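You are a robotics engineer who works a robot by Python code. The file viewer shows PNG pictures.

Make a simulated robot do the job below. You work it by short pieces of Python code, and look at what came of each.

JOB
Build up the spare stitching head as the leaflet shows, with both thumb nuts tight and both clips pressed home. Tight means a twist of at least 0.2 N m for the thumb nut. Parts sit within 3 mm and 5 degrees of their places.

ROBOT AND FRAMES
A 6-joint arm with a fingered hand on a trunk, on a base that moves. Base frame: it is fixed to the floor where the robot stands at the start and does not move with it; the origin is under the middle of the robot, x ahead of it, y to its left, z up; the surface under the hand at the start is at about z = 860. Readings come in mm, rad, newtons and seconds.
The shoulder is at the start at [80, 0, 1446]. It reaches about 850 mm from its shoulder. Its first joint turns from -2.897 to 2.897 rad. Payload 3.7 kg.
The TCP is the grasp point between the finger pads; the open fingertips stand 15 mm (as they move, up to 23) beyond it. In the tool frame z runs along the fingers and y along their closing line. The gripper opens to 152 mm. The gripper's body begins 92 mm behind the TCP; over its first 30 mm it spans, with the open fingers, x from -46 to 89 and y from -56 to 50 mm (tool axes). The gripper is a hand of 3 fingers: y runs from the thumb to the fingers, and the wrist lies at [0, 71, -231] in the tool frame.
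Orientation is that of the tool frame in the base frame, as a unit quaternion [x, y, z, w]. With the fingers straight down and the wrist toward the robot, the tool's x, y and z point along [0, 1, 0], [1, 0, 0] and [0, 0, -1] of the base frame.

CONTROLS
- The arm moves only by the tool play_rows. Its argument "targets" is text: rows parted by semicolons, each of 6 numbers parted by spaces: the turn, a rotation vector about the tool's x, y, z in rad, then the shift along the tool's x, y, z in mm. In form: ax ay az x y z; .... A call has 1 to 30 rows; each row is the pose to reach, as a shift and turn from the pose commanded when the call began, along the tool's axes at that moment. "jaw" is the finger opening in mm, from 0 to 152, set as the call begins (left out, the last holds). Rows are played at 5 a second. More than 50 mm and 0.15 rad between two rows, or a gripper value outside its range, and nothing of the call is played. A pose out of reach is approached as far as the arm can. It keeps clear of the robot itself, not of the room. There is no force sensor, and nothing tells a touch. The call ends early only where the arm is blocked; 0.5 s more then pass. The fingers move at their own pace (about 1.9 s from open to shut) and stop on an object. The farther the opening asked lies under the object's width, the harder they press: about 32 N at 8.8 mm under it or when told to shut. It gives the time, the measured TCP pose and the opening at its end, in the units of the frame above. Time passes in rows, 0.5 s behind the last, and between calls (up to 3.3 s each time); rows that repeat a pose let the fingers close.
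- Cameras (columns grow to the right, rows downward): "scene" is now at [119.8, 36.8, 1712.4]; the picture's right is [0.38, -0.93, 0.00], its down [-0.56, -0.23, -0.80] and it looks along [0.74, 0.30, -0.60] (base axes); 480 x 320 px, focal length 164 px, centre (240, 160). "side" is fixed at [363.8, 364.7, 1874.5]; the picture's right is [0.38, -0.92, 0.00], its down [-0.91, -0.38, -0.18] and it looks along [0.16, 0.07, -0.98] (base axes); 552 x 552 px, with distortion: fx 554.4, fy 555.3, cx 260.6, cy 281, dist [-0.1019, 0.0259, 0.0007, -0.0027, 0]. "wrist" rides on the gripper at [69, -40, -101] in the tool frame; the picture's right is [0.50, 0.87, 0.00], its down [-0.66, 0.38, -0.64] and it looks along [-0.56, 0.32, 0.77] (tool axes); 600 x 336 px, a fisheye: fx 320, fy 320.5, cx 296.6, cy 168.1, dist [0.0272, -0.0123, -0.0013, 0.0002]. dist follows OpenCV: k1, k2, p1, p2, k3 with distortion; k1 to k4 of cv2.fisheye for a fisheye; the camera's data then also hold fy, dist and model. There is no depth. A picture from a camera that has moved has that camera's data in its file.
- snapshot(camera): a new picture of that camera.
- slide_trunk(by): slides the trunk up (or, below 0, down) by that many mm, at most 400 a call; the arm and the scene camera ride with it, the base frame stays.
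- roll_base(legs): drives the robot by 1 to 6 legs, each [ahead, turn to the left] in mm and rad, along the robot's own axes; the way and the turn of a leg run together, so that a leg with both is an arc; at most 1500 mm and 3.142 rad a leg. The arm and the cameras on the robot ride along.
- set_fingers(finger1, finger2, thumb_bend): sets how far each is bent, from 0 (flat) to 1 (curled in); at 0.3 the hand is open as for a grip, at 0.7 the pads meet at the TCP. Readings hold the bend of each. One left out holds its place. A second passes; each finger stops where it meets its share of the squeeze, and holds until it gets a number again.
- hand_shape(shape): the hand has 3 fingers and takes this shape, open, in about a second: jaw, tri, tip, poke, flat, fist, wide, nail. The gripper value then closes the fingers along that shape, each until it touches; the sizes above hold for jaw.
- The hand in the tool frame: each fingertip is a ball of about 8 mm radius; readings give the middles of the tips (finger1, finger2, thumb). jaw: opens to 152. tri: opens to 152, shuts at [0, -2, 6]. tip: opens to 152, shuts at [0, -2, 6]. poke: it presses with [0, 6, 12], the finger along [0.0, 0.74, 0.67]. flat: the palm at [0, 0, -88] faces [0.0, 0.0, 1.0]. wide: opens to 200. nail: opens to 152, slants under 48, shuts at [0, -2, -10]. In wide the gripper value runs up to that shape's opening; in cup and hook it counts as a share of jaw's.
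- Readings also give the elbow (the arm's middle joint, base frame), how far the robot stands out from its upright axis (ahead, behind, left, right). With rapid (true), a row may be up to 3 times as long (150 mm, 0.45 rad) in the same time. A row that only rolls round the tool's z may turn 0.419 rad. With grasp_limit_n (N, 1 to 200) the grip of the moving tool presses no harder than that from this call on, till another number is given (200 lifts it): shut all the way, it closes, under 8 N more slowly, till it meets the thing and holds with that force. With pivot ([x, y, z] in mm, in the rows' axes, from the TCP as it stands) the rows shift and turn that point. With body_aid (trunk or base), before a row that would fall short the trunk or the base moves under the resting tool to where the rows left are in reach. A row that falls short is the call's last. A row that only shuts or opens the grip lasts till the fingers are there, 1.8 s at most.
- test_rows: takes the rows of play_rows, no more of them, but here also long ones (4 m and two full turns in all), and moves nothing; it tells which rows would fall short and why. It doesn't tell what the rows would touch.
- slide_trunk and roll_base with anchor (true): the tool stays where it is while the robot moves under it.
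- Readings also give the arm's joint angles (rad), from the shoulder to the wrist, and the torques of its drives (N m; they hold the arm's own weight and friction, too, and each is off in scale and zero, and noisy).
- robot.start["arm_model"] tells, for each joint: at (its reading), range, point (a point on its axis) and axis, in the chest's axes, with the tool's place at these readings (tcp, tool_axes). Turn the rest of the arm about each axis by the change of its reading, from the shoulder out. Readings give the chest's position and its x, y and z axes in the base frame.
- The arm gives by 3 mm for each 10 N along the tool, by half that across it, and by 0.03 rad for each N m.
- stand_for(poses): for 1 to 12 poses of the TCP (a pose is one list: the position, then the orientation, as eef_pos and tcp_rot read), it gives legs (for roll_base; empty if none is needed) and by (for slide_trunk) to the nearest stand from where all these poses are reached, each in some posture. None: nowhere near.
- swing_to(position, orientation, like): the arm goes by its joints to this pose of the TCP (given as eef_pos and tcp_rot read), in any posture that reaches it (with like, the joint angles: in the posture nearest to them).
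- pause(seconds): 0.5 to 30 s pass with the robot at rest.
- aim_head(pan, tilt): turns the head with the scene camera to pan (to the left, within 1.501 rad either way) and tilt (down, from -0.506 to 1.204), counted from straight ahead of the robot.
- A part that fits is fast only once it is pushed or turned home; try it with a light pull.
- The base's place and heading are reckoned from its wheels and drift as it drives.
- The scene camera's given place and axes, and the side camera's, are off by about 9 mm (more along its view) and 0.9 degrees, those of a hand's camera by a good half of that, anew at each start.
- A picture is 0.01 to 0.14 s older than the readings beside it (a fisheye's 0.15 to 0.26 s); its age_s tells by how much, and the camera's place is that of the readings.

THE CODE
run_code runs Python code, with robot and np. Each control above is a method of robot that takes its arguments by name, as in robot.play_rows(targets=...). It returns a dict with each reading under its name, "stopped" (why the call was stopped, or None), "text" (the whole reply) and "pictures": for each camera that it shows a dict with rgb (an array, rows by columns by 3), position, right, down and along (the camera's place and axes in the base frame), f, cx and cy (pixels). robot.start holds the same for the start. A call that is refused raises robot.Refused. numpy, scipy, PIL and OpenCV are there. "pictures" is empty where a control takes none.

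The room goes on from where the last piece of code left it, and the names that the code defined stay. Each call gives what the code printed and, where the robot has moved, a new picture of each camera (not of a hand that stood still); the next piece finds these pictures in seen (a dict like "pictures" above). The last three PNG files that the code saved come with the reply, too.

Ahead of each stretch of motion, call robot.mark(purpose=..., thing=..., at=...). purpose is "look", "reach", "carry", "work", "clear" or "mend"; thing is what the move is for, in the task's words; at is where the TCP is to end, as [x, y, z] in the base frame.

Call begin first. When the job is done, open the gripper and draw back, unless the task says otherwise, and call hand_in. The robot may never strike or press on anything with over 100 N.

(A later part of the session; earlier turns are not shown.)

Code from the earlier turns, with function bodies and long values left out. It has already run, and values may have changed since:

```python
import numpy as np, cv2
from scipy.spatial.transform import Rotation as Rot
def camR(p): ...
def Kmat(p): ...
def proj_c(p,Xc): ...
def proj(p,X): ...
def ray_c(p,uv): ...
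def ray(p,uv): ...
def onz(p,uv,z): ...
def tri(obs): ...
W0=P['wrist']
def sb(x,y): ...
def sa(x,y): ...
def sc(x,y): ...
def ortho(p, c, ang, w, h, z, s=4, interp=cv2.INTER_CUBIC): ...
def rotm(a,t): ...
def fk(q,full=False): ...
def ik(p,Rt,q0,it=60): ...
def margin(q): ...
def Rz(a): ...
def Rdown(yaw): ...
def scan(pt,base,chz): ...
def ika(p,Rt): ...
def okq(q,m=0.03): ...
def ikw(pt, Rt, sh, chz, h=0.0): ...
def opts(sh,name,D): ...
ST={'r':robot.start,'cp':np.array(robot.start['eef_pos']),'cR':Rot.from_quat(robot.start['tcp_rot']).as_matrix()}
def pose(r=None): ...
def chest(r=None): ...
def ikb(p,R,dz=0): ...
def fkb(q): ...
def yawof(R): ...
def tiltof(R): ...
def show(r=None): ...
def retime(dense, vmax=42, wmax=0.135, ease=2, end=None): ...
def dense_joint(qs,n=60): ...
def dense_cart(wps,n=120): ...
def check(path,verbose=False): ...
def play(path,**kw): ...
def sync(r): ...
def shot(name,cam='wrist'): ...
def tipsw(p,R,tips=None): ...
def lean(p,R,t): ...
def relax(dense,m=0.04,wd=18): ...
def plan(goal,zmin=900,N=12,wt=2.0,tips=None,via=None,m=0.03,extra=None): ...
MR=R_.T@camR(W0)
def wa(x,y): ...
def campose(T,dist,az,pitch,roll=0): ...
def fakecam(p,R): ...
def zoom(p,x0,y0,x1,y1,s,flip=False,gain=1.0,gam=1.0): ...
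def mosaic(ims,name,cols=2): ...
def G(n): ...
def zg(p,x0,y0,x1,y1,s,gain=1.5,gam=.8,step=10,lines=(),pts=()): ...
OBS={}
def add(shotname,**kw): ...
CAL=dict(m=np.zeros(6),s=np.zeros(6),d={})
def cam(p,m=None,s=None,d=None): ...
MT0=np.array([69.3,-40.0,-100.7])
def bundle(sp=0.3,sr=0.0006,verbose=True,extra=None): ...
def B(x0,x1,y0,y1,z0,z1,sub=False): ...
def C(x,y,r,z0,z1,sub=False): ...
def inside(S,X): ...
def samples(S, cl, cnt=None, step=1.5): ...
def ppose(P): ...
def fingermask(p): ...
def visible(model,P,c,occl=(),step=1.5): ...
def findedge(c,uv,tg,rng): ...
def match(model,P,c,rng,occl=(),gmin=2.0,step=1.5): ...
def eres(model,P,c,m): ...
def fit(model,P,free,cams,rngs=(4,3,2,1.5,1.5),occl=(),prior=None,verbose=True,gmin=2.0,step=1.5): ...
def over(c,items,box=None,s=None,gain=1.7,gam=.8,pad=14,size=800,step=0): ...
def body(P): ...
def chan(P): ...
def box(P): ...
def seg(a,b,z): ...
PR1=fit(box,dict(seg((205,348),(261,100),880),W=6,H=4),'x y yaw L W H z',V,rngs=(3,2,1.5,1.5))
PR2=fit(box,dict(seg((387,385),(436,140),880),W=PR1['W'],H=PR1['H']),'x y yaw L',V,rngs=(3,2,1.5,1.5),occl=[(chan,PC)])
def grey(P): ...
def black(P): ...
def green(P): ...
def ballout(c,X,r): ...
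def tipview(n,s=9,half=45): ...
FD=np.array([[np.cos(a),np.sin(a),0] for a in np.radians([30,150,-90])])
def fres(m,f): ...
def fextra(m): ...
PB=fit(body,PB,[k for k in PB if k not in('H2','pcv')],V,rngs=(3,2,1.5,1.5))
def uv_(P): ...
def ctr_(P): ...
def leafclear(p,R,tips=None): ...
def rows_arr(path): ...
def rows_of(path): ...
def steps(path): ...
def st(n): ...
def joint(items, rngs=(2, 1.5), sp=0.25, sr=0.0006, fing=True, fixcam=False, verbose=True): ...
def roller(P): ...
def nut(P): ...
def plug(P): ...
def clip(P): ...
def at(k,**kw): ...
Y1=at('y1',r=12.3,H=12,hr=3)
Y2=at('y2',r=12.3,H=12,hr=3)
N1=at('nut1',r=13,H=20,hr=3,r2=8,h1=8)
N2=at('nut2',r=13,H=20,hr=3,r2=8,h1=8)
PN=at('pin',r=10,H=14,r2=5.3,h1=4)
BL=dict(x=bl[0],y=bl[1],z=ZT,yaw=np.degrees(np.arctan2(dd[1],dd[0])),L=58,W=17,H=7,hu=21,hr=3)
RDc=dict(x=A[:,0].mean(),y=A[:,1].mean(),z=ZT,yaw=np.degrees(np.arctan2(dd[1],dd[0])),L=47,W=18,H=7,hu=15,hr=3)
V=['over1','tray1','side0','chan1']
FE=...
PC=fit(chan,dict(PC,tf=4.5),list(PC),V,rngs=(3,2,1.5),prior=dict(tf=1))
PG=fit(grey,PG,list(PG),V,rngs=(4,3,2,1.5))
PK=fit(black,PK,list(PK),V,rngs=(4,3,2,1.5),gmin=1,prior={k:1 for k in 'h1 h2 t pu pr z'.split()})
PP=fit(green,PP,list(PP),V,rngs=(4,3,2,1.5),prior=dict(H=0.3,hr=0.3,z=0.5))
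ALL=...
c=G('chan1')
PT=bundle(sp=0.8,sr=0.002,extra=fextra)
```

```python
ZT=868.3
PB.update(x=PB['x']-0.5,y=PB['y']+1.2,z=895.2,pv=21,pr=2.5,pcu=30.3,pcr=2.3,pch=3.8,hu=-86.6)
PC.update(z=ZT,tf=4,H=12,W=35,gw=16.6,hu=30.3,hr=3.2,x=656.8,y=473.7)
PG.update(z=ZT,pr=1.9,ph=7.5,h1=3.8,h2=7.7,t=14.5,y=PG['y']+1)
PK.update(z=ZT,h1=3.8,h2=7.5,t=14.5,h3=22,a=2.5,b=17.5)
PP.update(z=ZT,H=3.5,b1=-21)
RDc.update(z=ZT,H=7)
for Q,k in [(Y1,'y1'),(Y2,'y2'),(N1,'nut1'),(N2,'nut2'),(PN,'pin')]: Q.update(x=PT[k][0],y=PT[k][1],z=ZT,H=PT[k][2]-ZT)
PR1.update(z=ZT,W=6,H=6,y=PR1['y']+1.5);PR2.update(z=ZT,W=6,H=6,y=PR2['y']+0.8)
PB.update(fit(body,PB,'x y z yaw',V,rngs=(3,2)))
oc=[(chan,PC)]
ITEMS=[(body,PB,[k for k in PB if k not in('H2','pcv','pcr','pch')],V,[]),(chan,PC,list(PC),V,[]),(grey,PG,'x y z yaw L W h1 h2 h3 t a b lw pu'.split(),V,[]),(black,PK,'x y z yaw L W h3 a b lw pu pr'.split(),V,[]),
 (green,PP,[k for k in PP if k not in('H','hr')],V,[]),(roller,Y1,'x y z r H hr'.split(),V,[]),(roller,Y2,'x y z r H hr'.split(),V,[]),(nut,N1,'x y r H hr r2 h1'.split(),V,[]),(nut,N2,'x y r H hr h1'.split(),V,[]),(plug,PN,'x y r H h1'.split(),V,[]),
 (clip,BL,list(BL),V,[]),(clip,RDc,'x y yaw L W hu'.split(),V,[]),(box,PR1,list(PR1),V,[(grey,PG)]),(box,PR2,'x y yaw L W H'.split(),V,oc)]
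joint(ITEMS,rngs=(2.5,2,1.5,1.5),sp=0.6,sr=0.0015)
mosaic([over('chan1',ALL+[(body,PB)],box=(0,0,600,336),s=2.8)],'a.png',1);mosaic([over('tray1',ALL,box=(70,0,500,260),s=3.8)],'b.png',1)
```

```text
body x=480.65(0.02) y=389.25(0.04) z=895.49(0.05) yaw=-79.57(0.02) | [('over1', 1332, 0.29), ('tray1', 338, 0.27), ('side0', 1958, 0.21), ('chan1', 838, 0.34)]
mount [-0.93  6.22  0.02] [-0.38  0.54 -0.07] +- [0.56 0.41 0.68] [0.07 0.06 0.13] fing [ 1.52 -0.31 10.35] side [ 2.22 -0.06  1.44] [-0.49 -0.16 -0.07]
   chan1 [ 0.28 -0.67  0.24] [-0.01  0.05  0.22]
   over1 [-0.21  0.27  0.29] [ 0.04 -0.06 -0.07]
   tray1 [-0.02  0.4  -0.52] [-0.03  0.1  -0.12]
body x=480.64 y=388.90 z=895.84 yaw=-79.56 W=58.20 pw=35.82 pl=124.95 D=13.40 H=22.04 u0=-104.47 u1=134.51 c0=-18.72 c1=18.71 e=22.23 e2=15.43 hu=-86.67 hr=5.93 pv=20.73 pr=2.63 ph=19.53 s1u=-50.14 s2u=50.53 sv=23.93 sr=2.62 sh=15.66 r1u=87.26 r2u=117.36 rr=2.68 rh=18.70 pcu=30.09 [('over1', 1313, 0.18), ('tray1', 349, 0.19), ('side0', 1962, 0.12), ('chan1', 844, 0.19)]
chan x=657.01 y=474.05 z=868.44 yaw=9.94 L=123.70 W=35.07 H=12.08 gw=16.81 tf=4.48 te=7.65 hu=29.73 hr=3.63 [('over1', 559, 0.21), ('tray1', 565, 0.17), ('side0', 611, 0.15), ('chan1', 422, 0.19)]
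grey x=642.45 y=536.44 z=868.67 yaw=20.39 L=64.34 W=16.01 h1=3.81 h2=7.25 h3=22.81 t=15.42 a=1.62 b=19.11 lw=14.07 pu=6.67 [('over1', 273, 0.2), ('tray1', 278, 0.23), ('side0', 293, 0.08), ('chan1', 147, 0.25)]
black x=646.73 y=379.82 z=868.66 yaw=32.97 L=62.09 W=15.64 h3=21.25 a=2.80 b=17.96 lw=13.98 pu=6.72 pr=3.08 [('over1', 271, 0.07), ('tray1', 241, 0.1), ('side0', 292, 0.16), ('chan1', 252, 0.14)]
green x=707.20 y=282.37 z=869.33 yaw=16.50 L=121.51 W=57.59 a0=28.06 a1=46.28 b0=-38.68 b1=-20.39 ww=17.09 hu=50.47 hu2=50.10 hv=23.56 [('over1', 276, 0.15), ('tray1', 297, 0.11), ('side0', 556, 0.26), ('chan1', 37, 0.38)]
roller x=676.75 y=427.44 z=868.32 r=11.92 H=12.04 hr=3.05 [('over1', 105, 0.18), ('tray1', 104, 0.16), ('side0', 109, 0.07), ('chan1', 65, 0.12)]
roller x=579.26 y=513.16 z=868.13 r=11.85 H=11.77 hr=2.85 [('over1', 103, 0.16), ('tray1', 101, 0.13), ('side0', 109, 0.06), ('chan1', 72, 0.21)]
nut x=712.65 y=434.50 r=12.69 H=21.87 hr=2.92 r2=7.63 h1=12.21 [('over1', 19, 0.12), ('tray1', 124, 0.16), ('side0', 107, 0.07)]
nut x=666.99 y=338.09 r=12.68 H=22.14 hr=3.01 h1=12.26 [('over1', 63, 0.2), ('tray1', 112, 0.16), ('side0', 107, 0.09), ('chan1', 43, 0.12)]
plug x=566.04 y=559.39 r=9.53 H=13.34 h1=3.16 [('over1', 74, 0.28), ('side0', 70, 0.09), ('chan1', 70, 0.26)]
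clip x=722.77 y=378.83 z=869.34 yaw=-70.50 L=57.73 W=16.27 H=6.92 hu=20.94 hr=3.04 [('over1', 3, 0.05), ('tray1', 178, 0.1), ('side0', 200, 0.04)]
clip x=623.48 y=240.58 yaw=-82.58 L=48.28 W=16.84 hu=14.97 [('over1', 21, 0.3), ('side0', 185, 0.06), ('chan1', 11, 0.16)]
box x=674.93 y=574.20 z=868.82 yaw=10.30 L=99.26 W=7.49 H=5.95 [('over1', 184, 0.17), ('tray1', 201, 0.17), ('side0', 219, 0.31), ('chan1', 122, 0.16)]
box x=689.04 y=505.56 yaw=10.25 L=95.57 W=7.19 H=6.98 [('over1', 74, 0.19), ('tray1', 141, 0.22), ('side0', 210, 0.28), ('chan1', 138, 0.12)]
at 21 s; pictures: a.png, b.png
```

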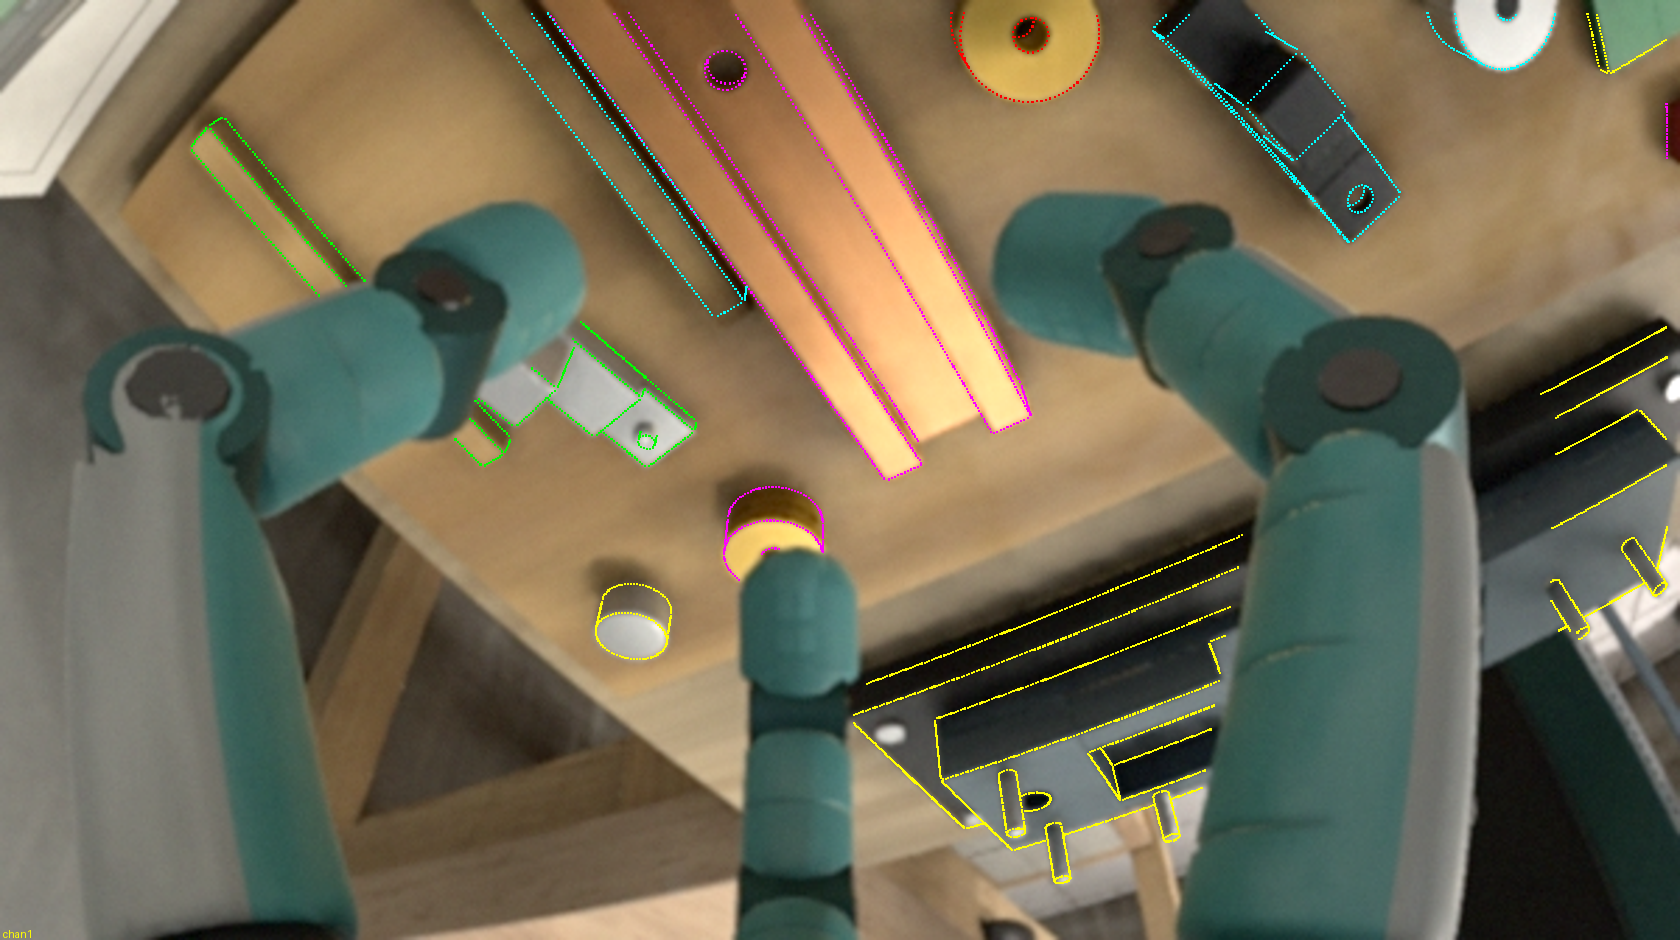

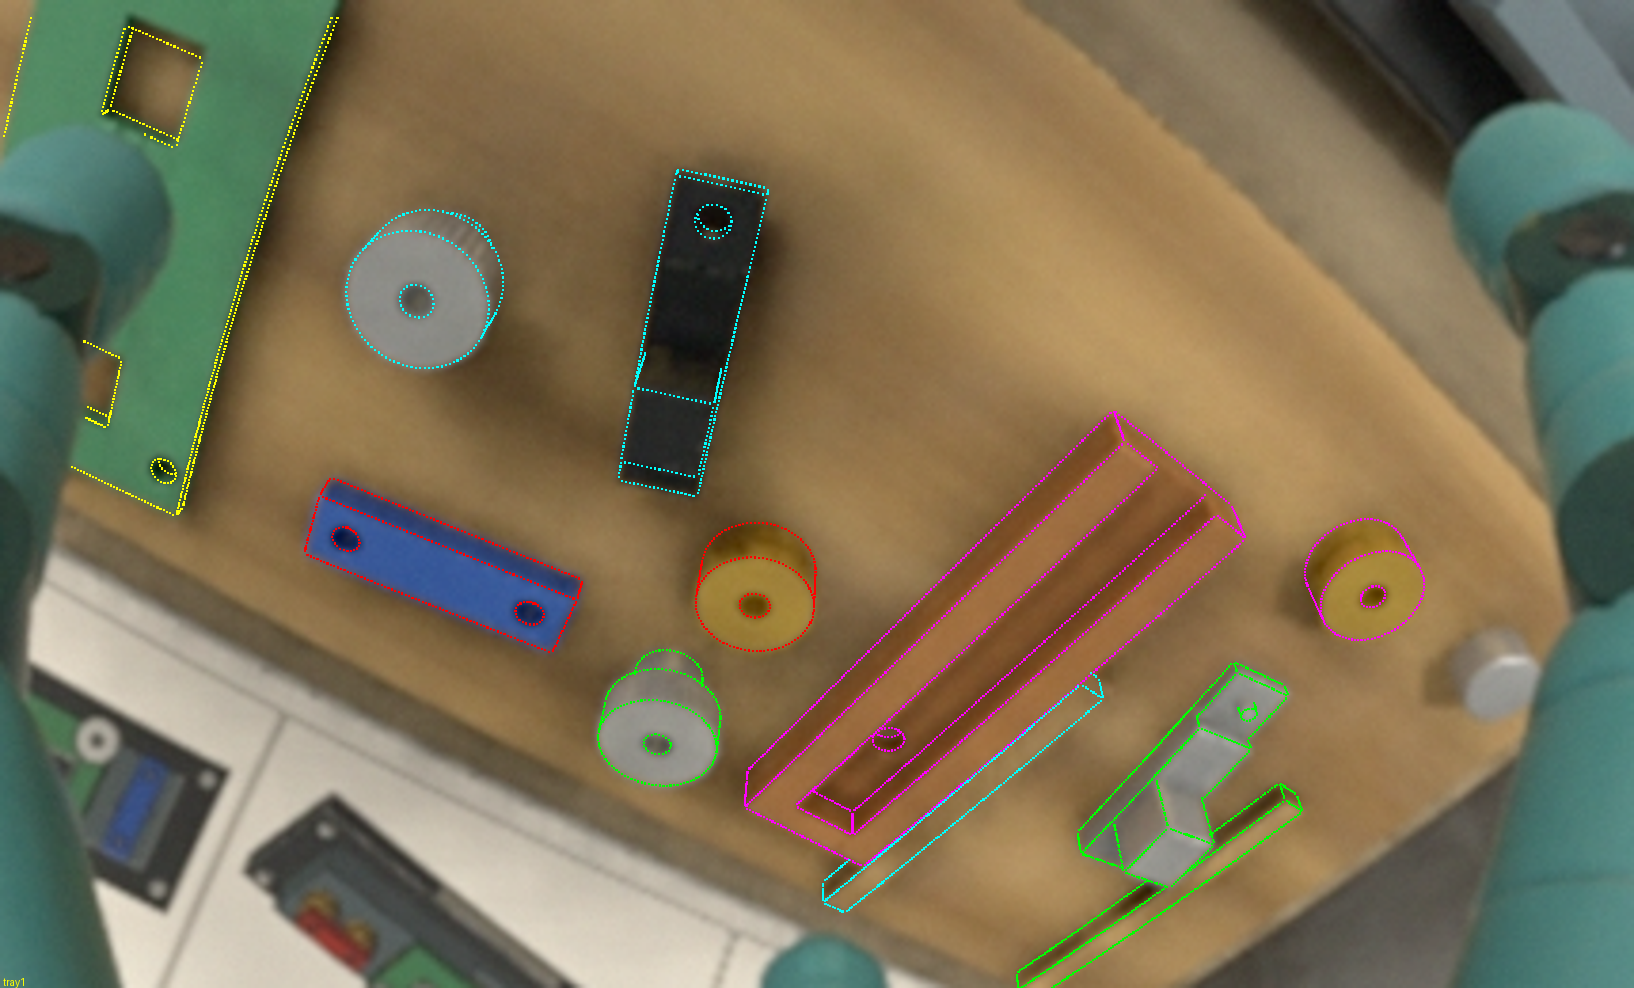

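```python
def bend(r): return 0.3+(84.1-r)/190.
def cam(p,m=None,s=None,d=None):
    if isinstance(p,str):p=G(p)
    c=dict(p);R=camR(p)
    if p['cam']=='wrist':
        m=CAL['m'] if m is None else m;d=CAL['d'].get(p['name'],np.zeros(6)) if d is None else d
        Rt=R@MR.T;pt=p['position']-Rt@MT0
        Rt=Rot.from_rotvec(d[3:]).as_matrix()@Rt;pt=pt+d[:3]
        c['tp'],c['tR']=pt,Rt
        pos=pt+Rt@(MT0+m[:3]);R=Rt@Rot.from_rotvec(m[3:]).as_matrix()@MR
    else:
        s=CAL['s'] if s is None else s;pos=p['position']+s[:3];R=Rot.from_rotvec(s[3:]).as_matrix()@R
    c.update(position=pos,right=R[:,0],down=R[:,1],along=R[:,2]);return c
def loc(name,items,rngs=(3,2,1.5,1.5),sp=0.6,sr=0.0015,occl=(),verbose=True):
    p=G(name);d=CAL['d'].get(name,np.zeros(6))
    for rng in rngs:
        c=cam(p,d=d);M=[]
        for mo,P in items:
            m=match(mo,P,c,rng,[it for it in list(items)+list(occl) if it[1] is not P],1.5)
            if m and len(m['idx']):
                t,R=ppose(P);m['X']=samples(mo(P),R.T@(c['position']-t),m['cnt'])[0][m['idx']]@R.T+t;M.append(m)
        X,E,Nn,Wt=[np.concatenate([m[k] for m in M]) for k in('X','e','n','w')];sg=np.array([sp]*3+[sr]*3)
        f=lambda d:((proj(cam(p,d=d),X)-E)*Nn).sum(1)*Wt
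        for it in range(4):
            r=f(d);J=np.array([(f(d+e*h)-r)/h for e,h in zip(np.eye(6),[1e-3]*3+[1e-6]*3)]).T;wv=1/np.sqrt(1+(r/max(0.4,rng/5))**2)/1.2;J=J*wv[:,None]
            H=J.T@J+np.diag(1/sg**2);d=d-np.linalg.solve(H,J.T@(r*wv)+d/sg**2)
    CAL['d'][name]=d;c=cam(name)
    if verbose: print(name,'d',d[:3],np.degrees(d[3:]),'n',len(X),'med %.2f'%np.median(np.abs(f(d))),'| tcp',c['tp'],'yaw %.2f'%yawof(c['tR']),'| minus cmd',c['tp']-ST['cp'],np.degrees(Rot.from_matrix(c['tR']@ST['cR'].T).as_rotvec()))
    return c
def look(name,side=False):
    w=shot(name);w['excl']=FE;w['cmd']=(ST['cp'].copy(),ST['cR'].copy())
    if side: shot(name+'_s','side')
    return w
def line(wps,vmax=30,wmax=0.135,ease=1,end=2): return retime(dense_cart(wps),vmax,wmax,ease,end)
u,v=uv_(PC);Rg=Rdown(np.radians(PC['yaw']-150));gp=ctr_(PC)-34*u+21.8*v;gp[2]=886.9
r=robot.set_fingers(finger1=bend(52),finger2=bend(14),thumb_bend=bend(14));ST['r']=r;show()
robot.mark(purpose='reach',thing='orange channel (step 2)',at=gp.round().tolist())
path=line([(gp+[0,0,13],Rg)],vmax=14);print(len(path),check(path))
r=play(path);show();look('chan2')
STAT=[(roller,Y1),(roller,Y2),(nut,N2),(plug,PN),(grey,PG),(black,PK),(box,PR1),(box,PR2)]
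c=loc('chan2',[(chan,PC)]+STAT)
print((tipsw(c['tp'],c['tR'])-ctr_(PC))@ppose(PC)[1])
mosaic([over('chan2',ALL,box=(0,0,600,336),s=2.8)],'a.png',1);mosaic(tipview('chan2',6),'b.png',3)
```

```text
t 22.0 stopped None p [647.8 480.6 930. ] yaw -140.2 tilt 0.1 err [ 0.11  0.3  -2.  ] [-0.1   0.05 -0.28] gap 47.9 bend [0.46, 0.65, 0.66] tips [[47.5, 27.0, 6.5], [-14.9, 8.7, 5.8], [0.1, -15.7, 6.4]] q [0.206, 0.419, 0.0, 1.333, 0.199, -1.084, 2.831] chest [131.0, 213.1, 1445.1]
5 0.1363399431712522
t 23.4 stopped None p [619.2 490.  898.9] yaw -140.2 tilt 0.1 err [-0.56  0.34 -1.  ] [-0.1   0.05 -0.1 ] gap 47.9 bend [0.46, 0.66, 0.66] tips [[47.5, 27.0, 6.5], [-13.4, 7.5, 6.7], [0.1, -15.7, 6.4]] q [0.157, 0.349, 0.0, 1.33, 0.173, -1.002, 2.869] chest [131.0, 213.2, 1445.1]
chan2 d [ 2.01 -0.77  1.18] [ 0.11 -0.02 -0.14] n 987 med 0.26 | tcp [621.82 488.45 900.32] yaw -140.33 | minus cmd [ 2.07 -1.21  0.42] [-0.01 -0.03 -0.26]
[[-32.06 -34.39  25.39]
 [-45.33  28.17  25.17]
 [-18.49  27.95  25.48]]
at 23 s; pictures: scene, wrist, side, a.png, b.png
```

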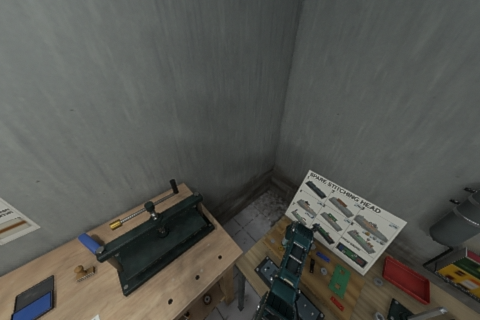

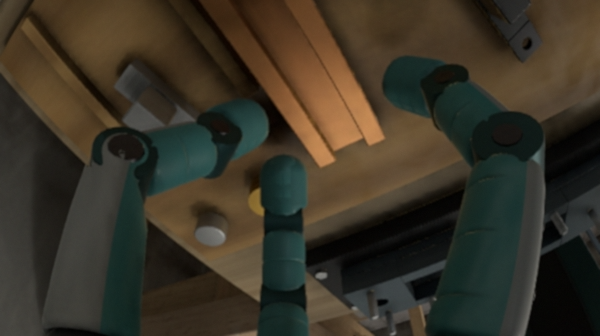

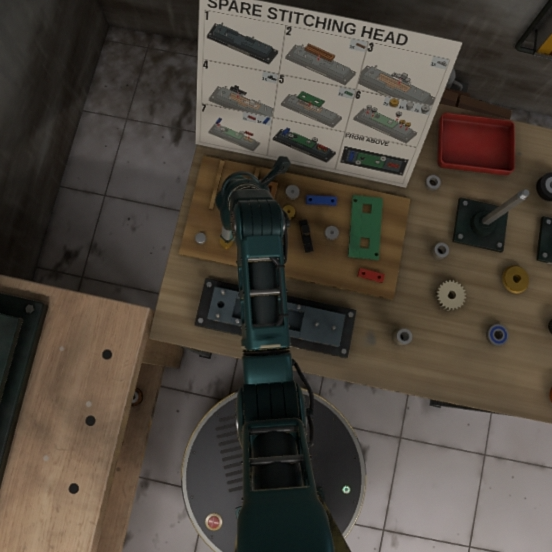

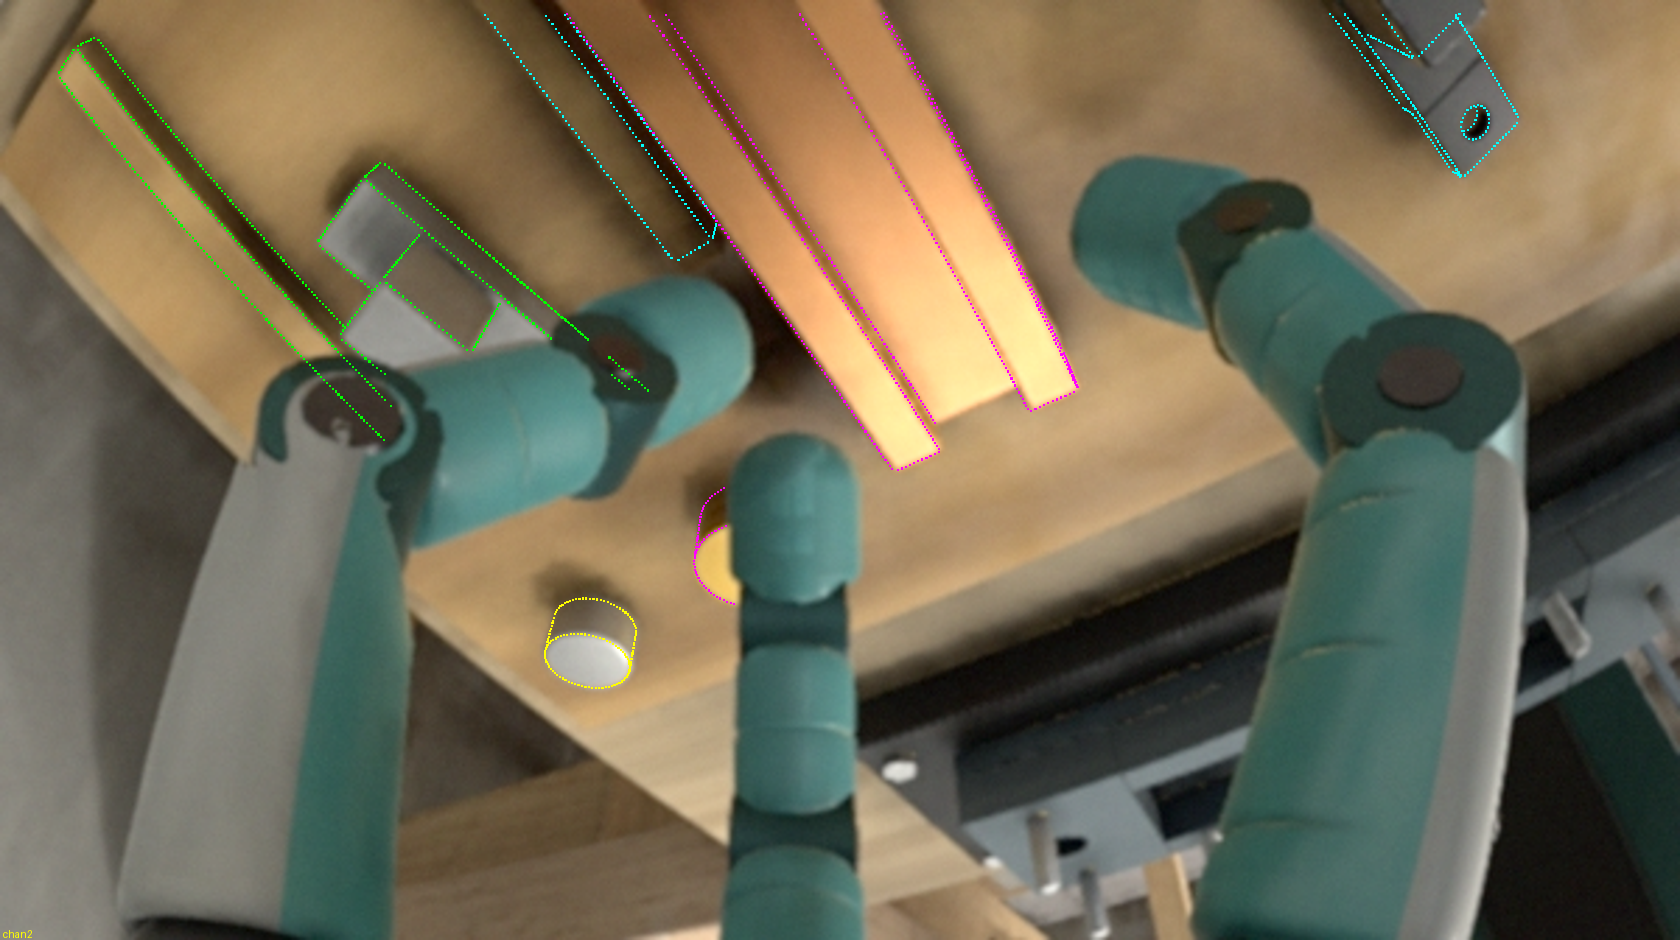

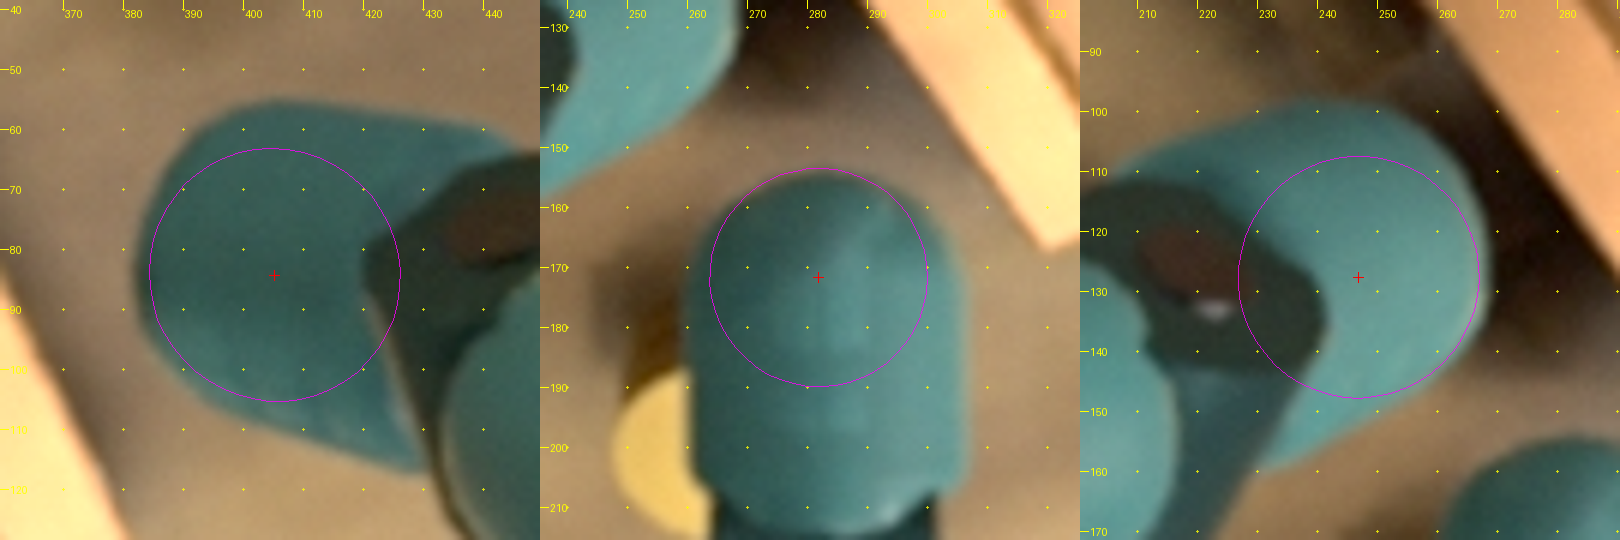

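```python
def toolcam():
    c=dict(W0);R=Rot.from_rotvec(CAL['m'][3:]).as_matrix()@MR;c.update(position=MT0+CAL['m'][:3],right=R[:,0],down=R[:,1],along=R[:,2]);return c
tc=toolcam()
def cap(k,uv,off):
    n=np.cross([0,0,1],FD[k]);n*=np.sign(n@tc['position']);d=ray(tc,uv)[0];X=tc['position']+d*(off-n@tc['position'])/(n@d);return round(X@FD[k],1),round(X[2],1)
for k,rr,a,b in [(2,84,(73,68),(45,137)),(0,84,(489,62),(515,134)),(2,42,(159,102),(63,137)),(0,42,(416,85),(485,135)),(2,15.7,(220,126),(125,147)),(0,54.6,(445,76),(507,134))]: print(k,rr,cap(k,a,10),cap(k,b,11))
```

```text
2 84 (np.float64(79.2), np.float64(-18.2)) (np.float64(67.9), np.float64(-49.7))
0 84 (np.float64(79.4), np.float64(-18.0)) (np.float64(68.4), np.float64(-50.4))
2 42 (np.float64(48.2), np.float64(-16.3)) (np.float64(64.0), np.float64(-47.2))
0 42 (np.float64(55.5), np.float64(-13.0)) (np.float64(62.3), np.float64(-46.7))
2 15.7 (np.float64(27.3), np.float64(-14.8)) (np.float64(48.9), np.float64(-41.6))
0 54.6 (np.float64(64.9), np.float64(-15.1)) (np.float64(66.8), np.float64(-49.4))
at 23 s; pictures: none, as the robot has not moved
```

```python
def links(tips):
    out=[]
    for k,t in enumerate(np.array(tips)):
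        r=t@FD[k];rs=[8,15.7,42,54.6,84]
        a=FD[k]*np.interp(r,rs,[21,27.3,52,63,79])+[0,0,np.interp(r,rs,[-14,-14.8,-15,-15.5,-18])];b=FD[k]*np.interp(r,rs,[43,49,63,66.8,68])+[0,0,np.interp(r,rs,[-39,-41.6,-47,-49,-50])]
        out+=[(t+FD[k]*1.5,a,11.6),(a,b,14),(b,FD[k]*42+[0,0,-95],16)]
    return out
_yy,_xx=np.mgrid[0:336,0:600];_RC=ray_c(W0,np.c_[_xx.ravel(),_yy.ravel()])
def geomask(p):
    tc=toolcam();D=_RC@camR(tc).T;m=np.zeros(len(D),bool)
    for a,b,rad in links(p['last']['fingertips']):
        for t in np.linspace(0,1,9):
            X=a+(b-a)*t-tc['position'];s=D@X;m|=(s>0)&(X@X-s*s<rad*rad)
    return m.reshape(336,600)
def setmask(p):
    p.pop('fm',None);p.pop('excl',None);g=geomask(p);p['fm']=g|(fingermask(p)&(cv2.dilate(g.astype(np.uint8),np.ones((13,13),np.uint8))>0))
for n in ['over1','tray1','chan1','chan2']: setmask(G(n))
G('side0')['fm']=np.zeros((552,552),bool)
def look(name,side=False):
    w=shot(name);setmask(w);w['cmd']=(ST['cp'].copy(),ST['cR'].copy())
    if side: s=shot(name+'_s','side');s['fm']=np.zeros((552,552),bool)
    return w
mosaic([(np.asarray(G(n)['rgb'])*np.where(G(n)['fm'],1.0,2.0)[...,None]).clip(0,255).astype(np.uint8) for n in ['over1','tray1','chan1','chan2']],'a.png')
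V.append('chan2')
joint(ITEMS,rngs=(2,1.5,1.5),sp=0.7,sr=0.0015)
c=cam('chan2');print((tipsw(c['tp'],c['tR'])-ctr_(PC))@ppose(PC)[1],c['tp']-ST['cp'])
```

```text
mount [-0.14  5.98 -1.04] [-0.33  0.52 -0.07] +- [0.57 0.4  0.65] [0.06 0.05 0.13] fing [ 2.4  -0.27 10.46] side [ 0.4  -2.07  3.71] [-0.41 -0.21  0.01]
   chan1 [-0.65 -0.41 -0.11] [-0.06  0.05  0.29]
   chan2 [ 1.19 -0.46  0.86] [ 0.08 -0.   -0.18]
   over1 [-0.62  0.28  0.04] [ 0.04 -0.03 -0.01]
   tray1 [ 0.12  0.61 -0.77] [-0.04  0.1  -0.06]
body x=480.07 y=388.37 z=896.31 yaw=-79.50 W=58.25 pw=35.92 pl=125.19 D=13.42 H=22.19 u0=-104.57 u1=134.67 c0=-18.66 c1=18.72 e=22.35 e2=15.52 hu=-86.88 hr=5.95 pv=20.81 pr=2.68 ph=19.68 s1u=-50.45 s2u=50.60 sv=23.95 sr=2.59 sh=15.67 r1u=87.49 r2u=117.56 rr=2.67 rh=18.75 pcu=30.12 [('over1', 1314, 0.18), ('tray1', 331, 0.18), ('side0', 1967, 0.12), ('chan1', 687, 0.19), ('chan2', 498, 0.23)]
chan x=656.79 y=474.09 z=868.63 yaw=10.01 L=123.98 W=35.07 H=12.18 gw=16.79 tf=4.88 te=7.63 hu=29.74 hr=3.54 [('over1', 558, 0.21), ('tray1', 564, 0.18), ('side0', 610, 0.16), ('chan1', 423, 0.17), ('chan2', 337, 0.17)]
grey x=642.01 y=536.63 z=868.91 yaw=20.48 L=64.80 W=16.08 h1=3.77 h2=7.15 h3=23.05 t=15.57 a=1.71 b=19.25 lw=13.69 pu=6.73 [('over1', 275, 0.19), ('tray1', 283, 0.24), ('side0', 309, 0.09), ('chan1', 144, 0.27), ('chan2', 122, 0.29)]
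black x=646.48 y=379.56 z=869.07 yaw=33.07 L=62.27 W=15.60 h3=21.39 a=1.98 b=17.91 lw=13.78 pu=6.73 pr=3.06 [('over1', 270, 0.08), ('tray1', 243, 0.11), ('side0', 289, 0.16), ('chan1', 251, 0.15), ('chan2', 138, 0.25)]
green x=707.21 y=281.91 z=869.74 yaw=16.50 L=121.79 W=57.67 a0=28.12 a1=46.43 b0=-38.65 b1=-20.41 ww=17.12 hu=50.70 hu2=50.19 hv=23.67 [('over1', 239, 0.15), ('tray1', 256, 0.09), ('side0', 556, 0.24), ('chan1', 36, 0.35)]
roller x=676.54 y=427.33 z=868.62 r=11.94 H=12.17 hr=3.06 [('over1', 106, 0.19), ('tray1', 106, 0.18), ('side0', 110, 0.06), ('chan1', 65, 0.14)]
roller x=578.74 y=513.14 z=868.40 r=11.87 H=11.85 hr=2.89 [('over1', 103, 0.14), ('tray1', 101, 0.14), ('side0', 109, 0.06), ('chan1', 64, 0.23), ('chan2', 25, 0.19)]
nut x=712.58 y=434.51 r=12.71 H=22.24 hr=2.93 r2=7.52 h1=12.45 [('over1', 8, 0.24), ('tray1', 124, 0.17), ('side0', 107, 0.07)]
nut x=666.85 y=337.85 r=12.71 H=22.67 hr=3.01 h1=12.88 [('over1', 6, 0.48), ('tray1', 111, 0.15), ('side0', 107, 0.11), ('chan1', 43, 0.08)]
plug x=565.41 y=559.44 r=9.60 H=13.72 h1=3.24 [('over1', 77, 0.24), ('tray1', 3, 0.32), ('side0', 71, 0.09), ('chan1', 70, 0.24), ('chan2', 72, 0.2)]
clip x=722.72 y=378.68 z=869.80 yaw=-70.40 L=57.85 W=16.31 H=6.93 hu=20.98 hr=3.05 [('tray1', 178, 0.1), ('side0', 200, 0.04)]
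clip x=623.73 y=240.06 yaw=-82.76 L=48.04 W=16.24 hu=14.96 [('over1', 19, 0.22), ('side0', 182, 0.05), ('chan1', 10, 0.08)]
box x=674.50 y=574.47 z=869.00 yaw=10.40 L=99.52 W=7.53 H=6.03 [('over1', 190, 0.16), ('tray1', 208, 0.19), ('side0', 225, 0.31), ('chan1', 100, 0.15), ('chan2', 147, 0.12)]
box x=688.81 y=505.69 yaw=10.35 L=95.83 W=7.23 H=7.41 [('over1', 74, 0.19), ('tray1', 139, 0.22), ('side0', 210, 0.29), ('chan1', 128, 0.13), ('chan2', 90, 0.29)]
[[-32.69 -33.98  24.9 ]
 [-45.84  28.6   24.66]
 [-18.99  28.33  24.96]] [ 1.25 -0.9   0.1 ]
at 23 s; pictures: a.png
```

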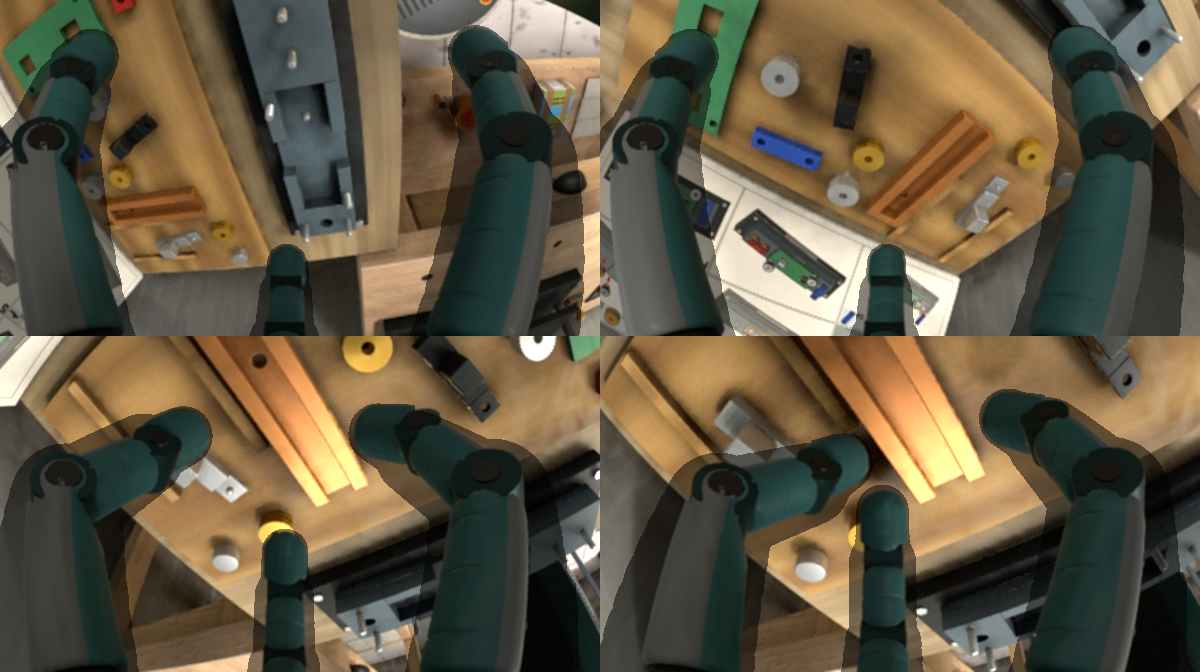

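```python
def links(tips):
    out=[]
    for k,t in enumerate(np.array(tips)):
        r=t@FD[k];rs=[8,15.7,42,54.6,84]
        a=FD[k]*np.interp(r,rs,[21,27.3,52,63,79])+[0,0,np.interp(r,rs,[-14,-14.8,-15,-15.5,-18])];b=FD[k]*np.interp(r,rs,[43,49,63,66.8,68])+[0,0,np.interp(r,rs,[-39,-41.6,-47,-49,-50])]
        out+=[(t+FD[k]*1.5,a,11.4),(a,b,12),(b,FD[k]*42+[0,0,-95],13)]
    return out
u,v=uv_(PC);p0=ST['cp'].copy();Rg=Rz(np.radians(0.2))@ST['cR']
path=line([(p0-2.3*u+0.3*v+[0,0,-6],Rg),(p0-2.5*u-0.8*v+[0,0,-12.5],Rg)],vmax=5,end=1);print(len(path))
r=play(path);show()
r=robot.set_fingers(finger1=0.7);ST['r']=r;show()
look('chan3');c=loc('chan3',STAT+[(body,PB)],occl=[(chan,PC)])
PC3=fit(chan,PC,'x y yaw',['chan3']);print({k:round(PC3[k]-PC[k],2) for k in('x','y','yaw')})
print((tipsw(c['tp'],c['tR'])-ctr_(PC3))@ppose(PC3)[1])
mosaic([over('chan3',[(chan,PC3)]+STAT,box=(0,0,600,336),s=2.8)],'a.png',1)
```

```text
4
t 24.4 stopped None p [616.4 488.5 887.6] yaw -140.2 tilt 0.1 err [-1.03  0.06  0.2 ] [-0.1   0.05 -0.3 ] gap 47.9 bend [0.46, 0.66, 0.66] tips [[47.5, 27.0, 6.5], [-13.4, 7.5, 6.7], [0.1, -15.7, 6.4]] q [0.159, 0.34, 0.0, 1.297, 0.18, -0.962, 2.859] chest [131.1, 213.1, 1445.1]
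t 25.7 stopped None p [618.2 486.1 892.2] yaw -140.2 tilt 1.1 err [ 0.77 -2.34  4.8 ] [-1.02 -0.29 -0.3 ] gap 35.6 bend [0.52, 0.66, 0.66] tips [[34.9, 20.1, 14.1], [-13.4, 7.5, 6.7], [0.1, -15.7, 6.4]] q [0.154, 0.344, 0.0, 1.307, 0.157, -0.976, 2.869] chest [129.8, 211.6, 1446.4]
chan3 d [-0.13 -0.16  0.6 ] [ 0.2  -0.03 -0.11] n 1184 med 0.25 | tcp [617.83 485.67 891.37] yaw -140.50 | minus cmd [ 0.4  -2.76  3.97] [-0.74 -0.4  -0.64]
chan x=656.86(0.11) y=475.20(0.03) yaw=8.84(0.06) | [('chan3', 275, 0.17)]
{'x': 0.07, 'y': 1.11, 'yaw': -1.17}
[[-36.39 -24.11   9.2 ]
 [-50.22  23.95  15.87]
 [-23.38  24.18  16.3 ]]
at 26 s; pictures: scene, wrist, side, a.png
```

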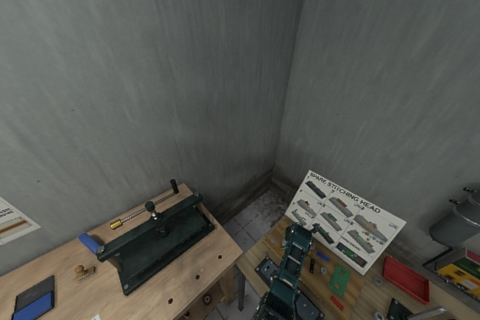

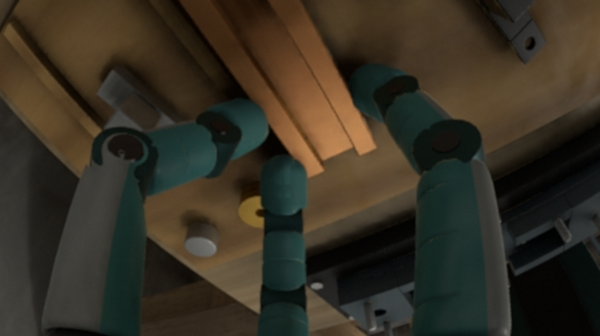

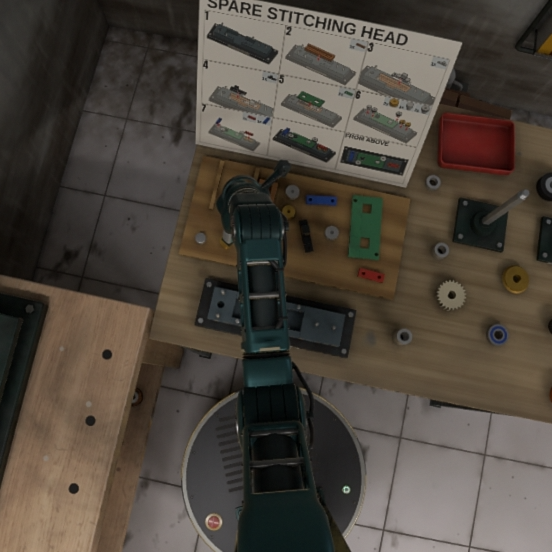

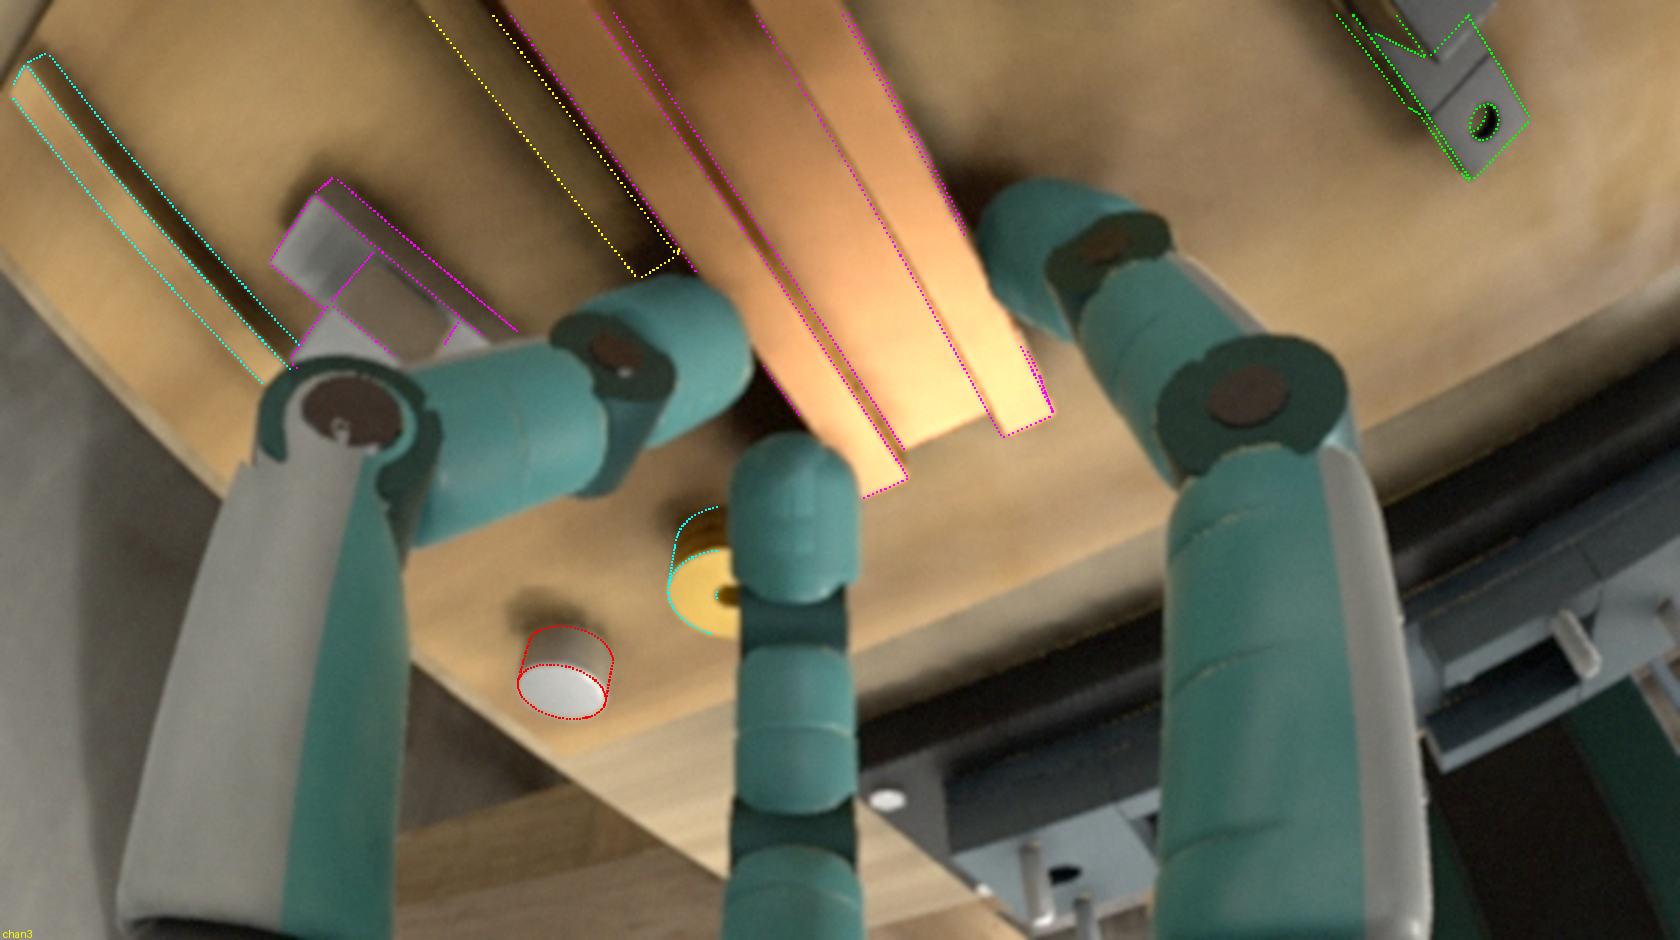

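```python
tc=toolcam()
mosaic([zg(G('chan2'),360,40,560,190,4,2.2,.8),zg(G('chan3'),330,40,530,190,4,2.2,.8),zg(G('chan2'),90,80,320,230,3.4,2.2,.8),zg(G('chan3'),90,80,320,230,3.4,2.2,.8)],'a.png')
for k,rr,a,b in [(0,54.6,(445,76),(507,134)),(0,40,(395,87),(446,141)),(0,42,(416,85),(485,135)),(2,15.7,(220,126),(125,147))]: print(k,rr,cap(k,a,10),cap(k,b,11))
print(r['text']);print(G('chan2')['last']['joint torques'])
```

```text
0 54.6 (np.float64(65.7), np.float64(-15.1)) (np.float64(67.6), np.float64(-49.8))
0 40 (np.float64(50.0), np.float64(-8.6)) (np.float64(54.1), np.float64(-43.5))
0 42 (np.float64(56.2), np.float64(-12.9)) (np.float64(63.0), np.float64(-47.1))
2 15.7 (np.float64(27.5), np.float64(-14.8)) (np.float64(49.4), np.float64(-41.9))
time_s: 25.7
eef_pos: [618.2, 486.1, 892.2]
tcp_rot: [0.906, -0.424, 0.006, 0.007]
finger_gap: 35.6
shape: fingers
bend: [0.52, 0.66, 0.66]
fingertips: [[34.9, 20.1, 14.1], [-13.4, 7.5, 6.7], [0.1, -15.7, 6.4]]
joint angles: [0.154, 0.344, 0.0, 1.307, 0.157, -0.976, 2.869]
joint torques: [-1.96, 9.53, -0.52, 2.78, 0.88, 0.76, 0.37]
elbow: [327.8, 323.3, 1133.4]
trunk travel left (down, up): [-806.0, 34.0]
robot x, y, heading: [130.5, 211.7, 0.621]
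stands out: [621.0, 268.0, 304.0, 304.0]
chest position: [129.8, 211.6, 1446.4]
chest axes: [[0.8124, 0.5831, 0.0017], [-0.5831, 0.8124, 0.0002], [-0.0013, -0.0012, 1.0]]
head pan, tilt: [0.389, 0.649]
[-0.65, 12.04, -1.09, 6.68, 0.06, 0.67, -0.04]
at 26 s; pictures: a.png
```

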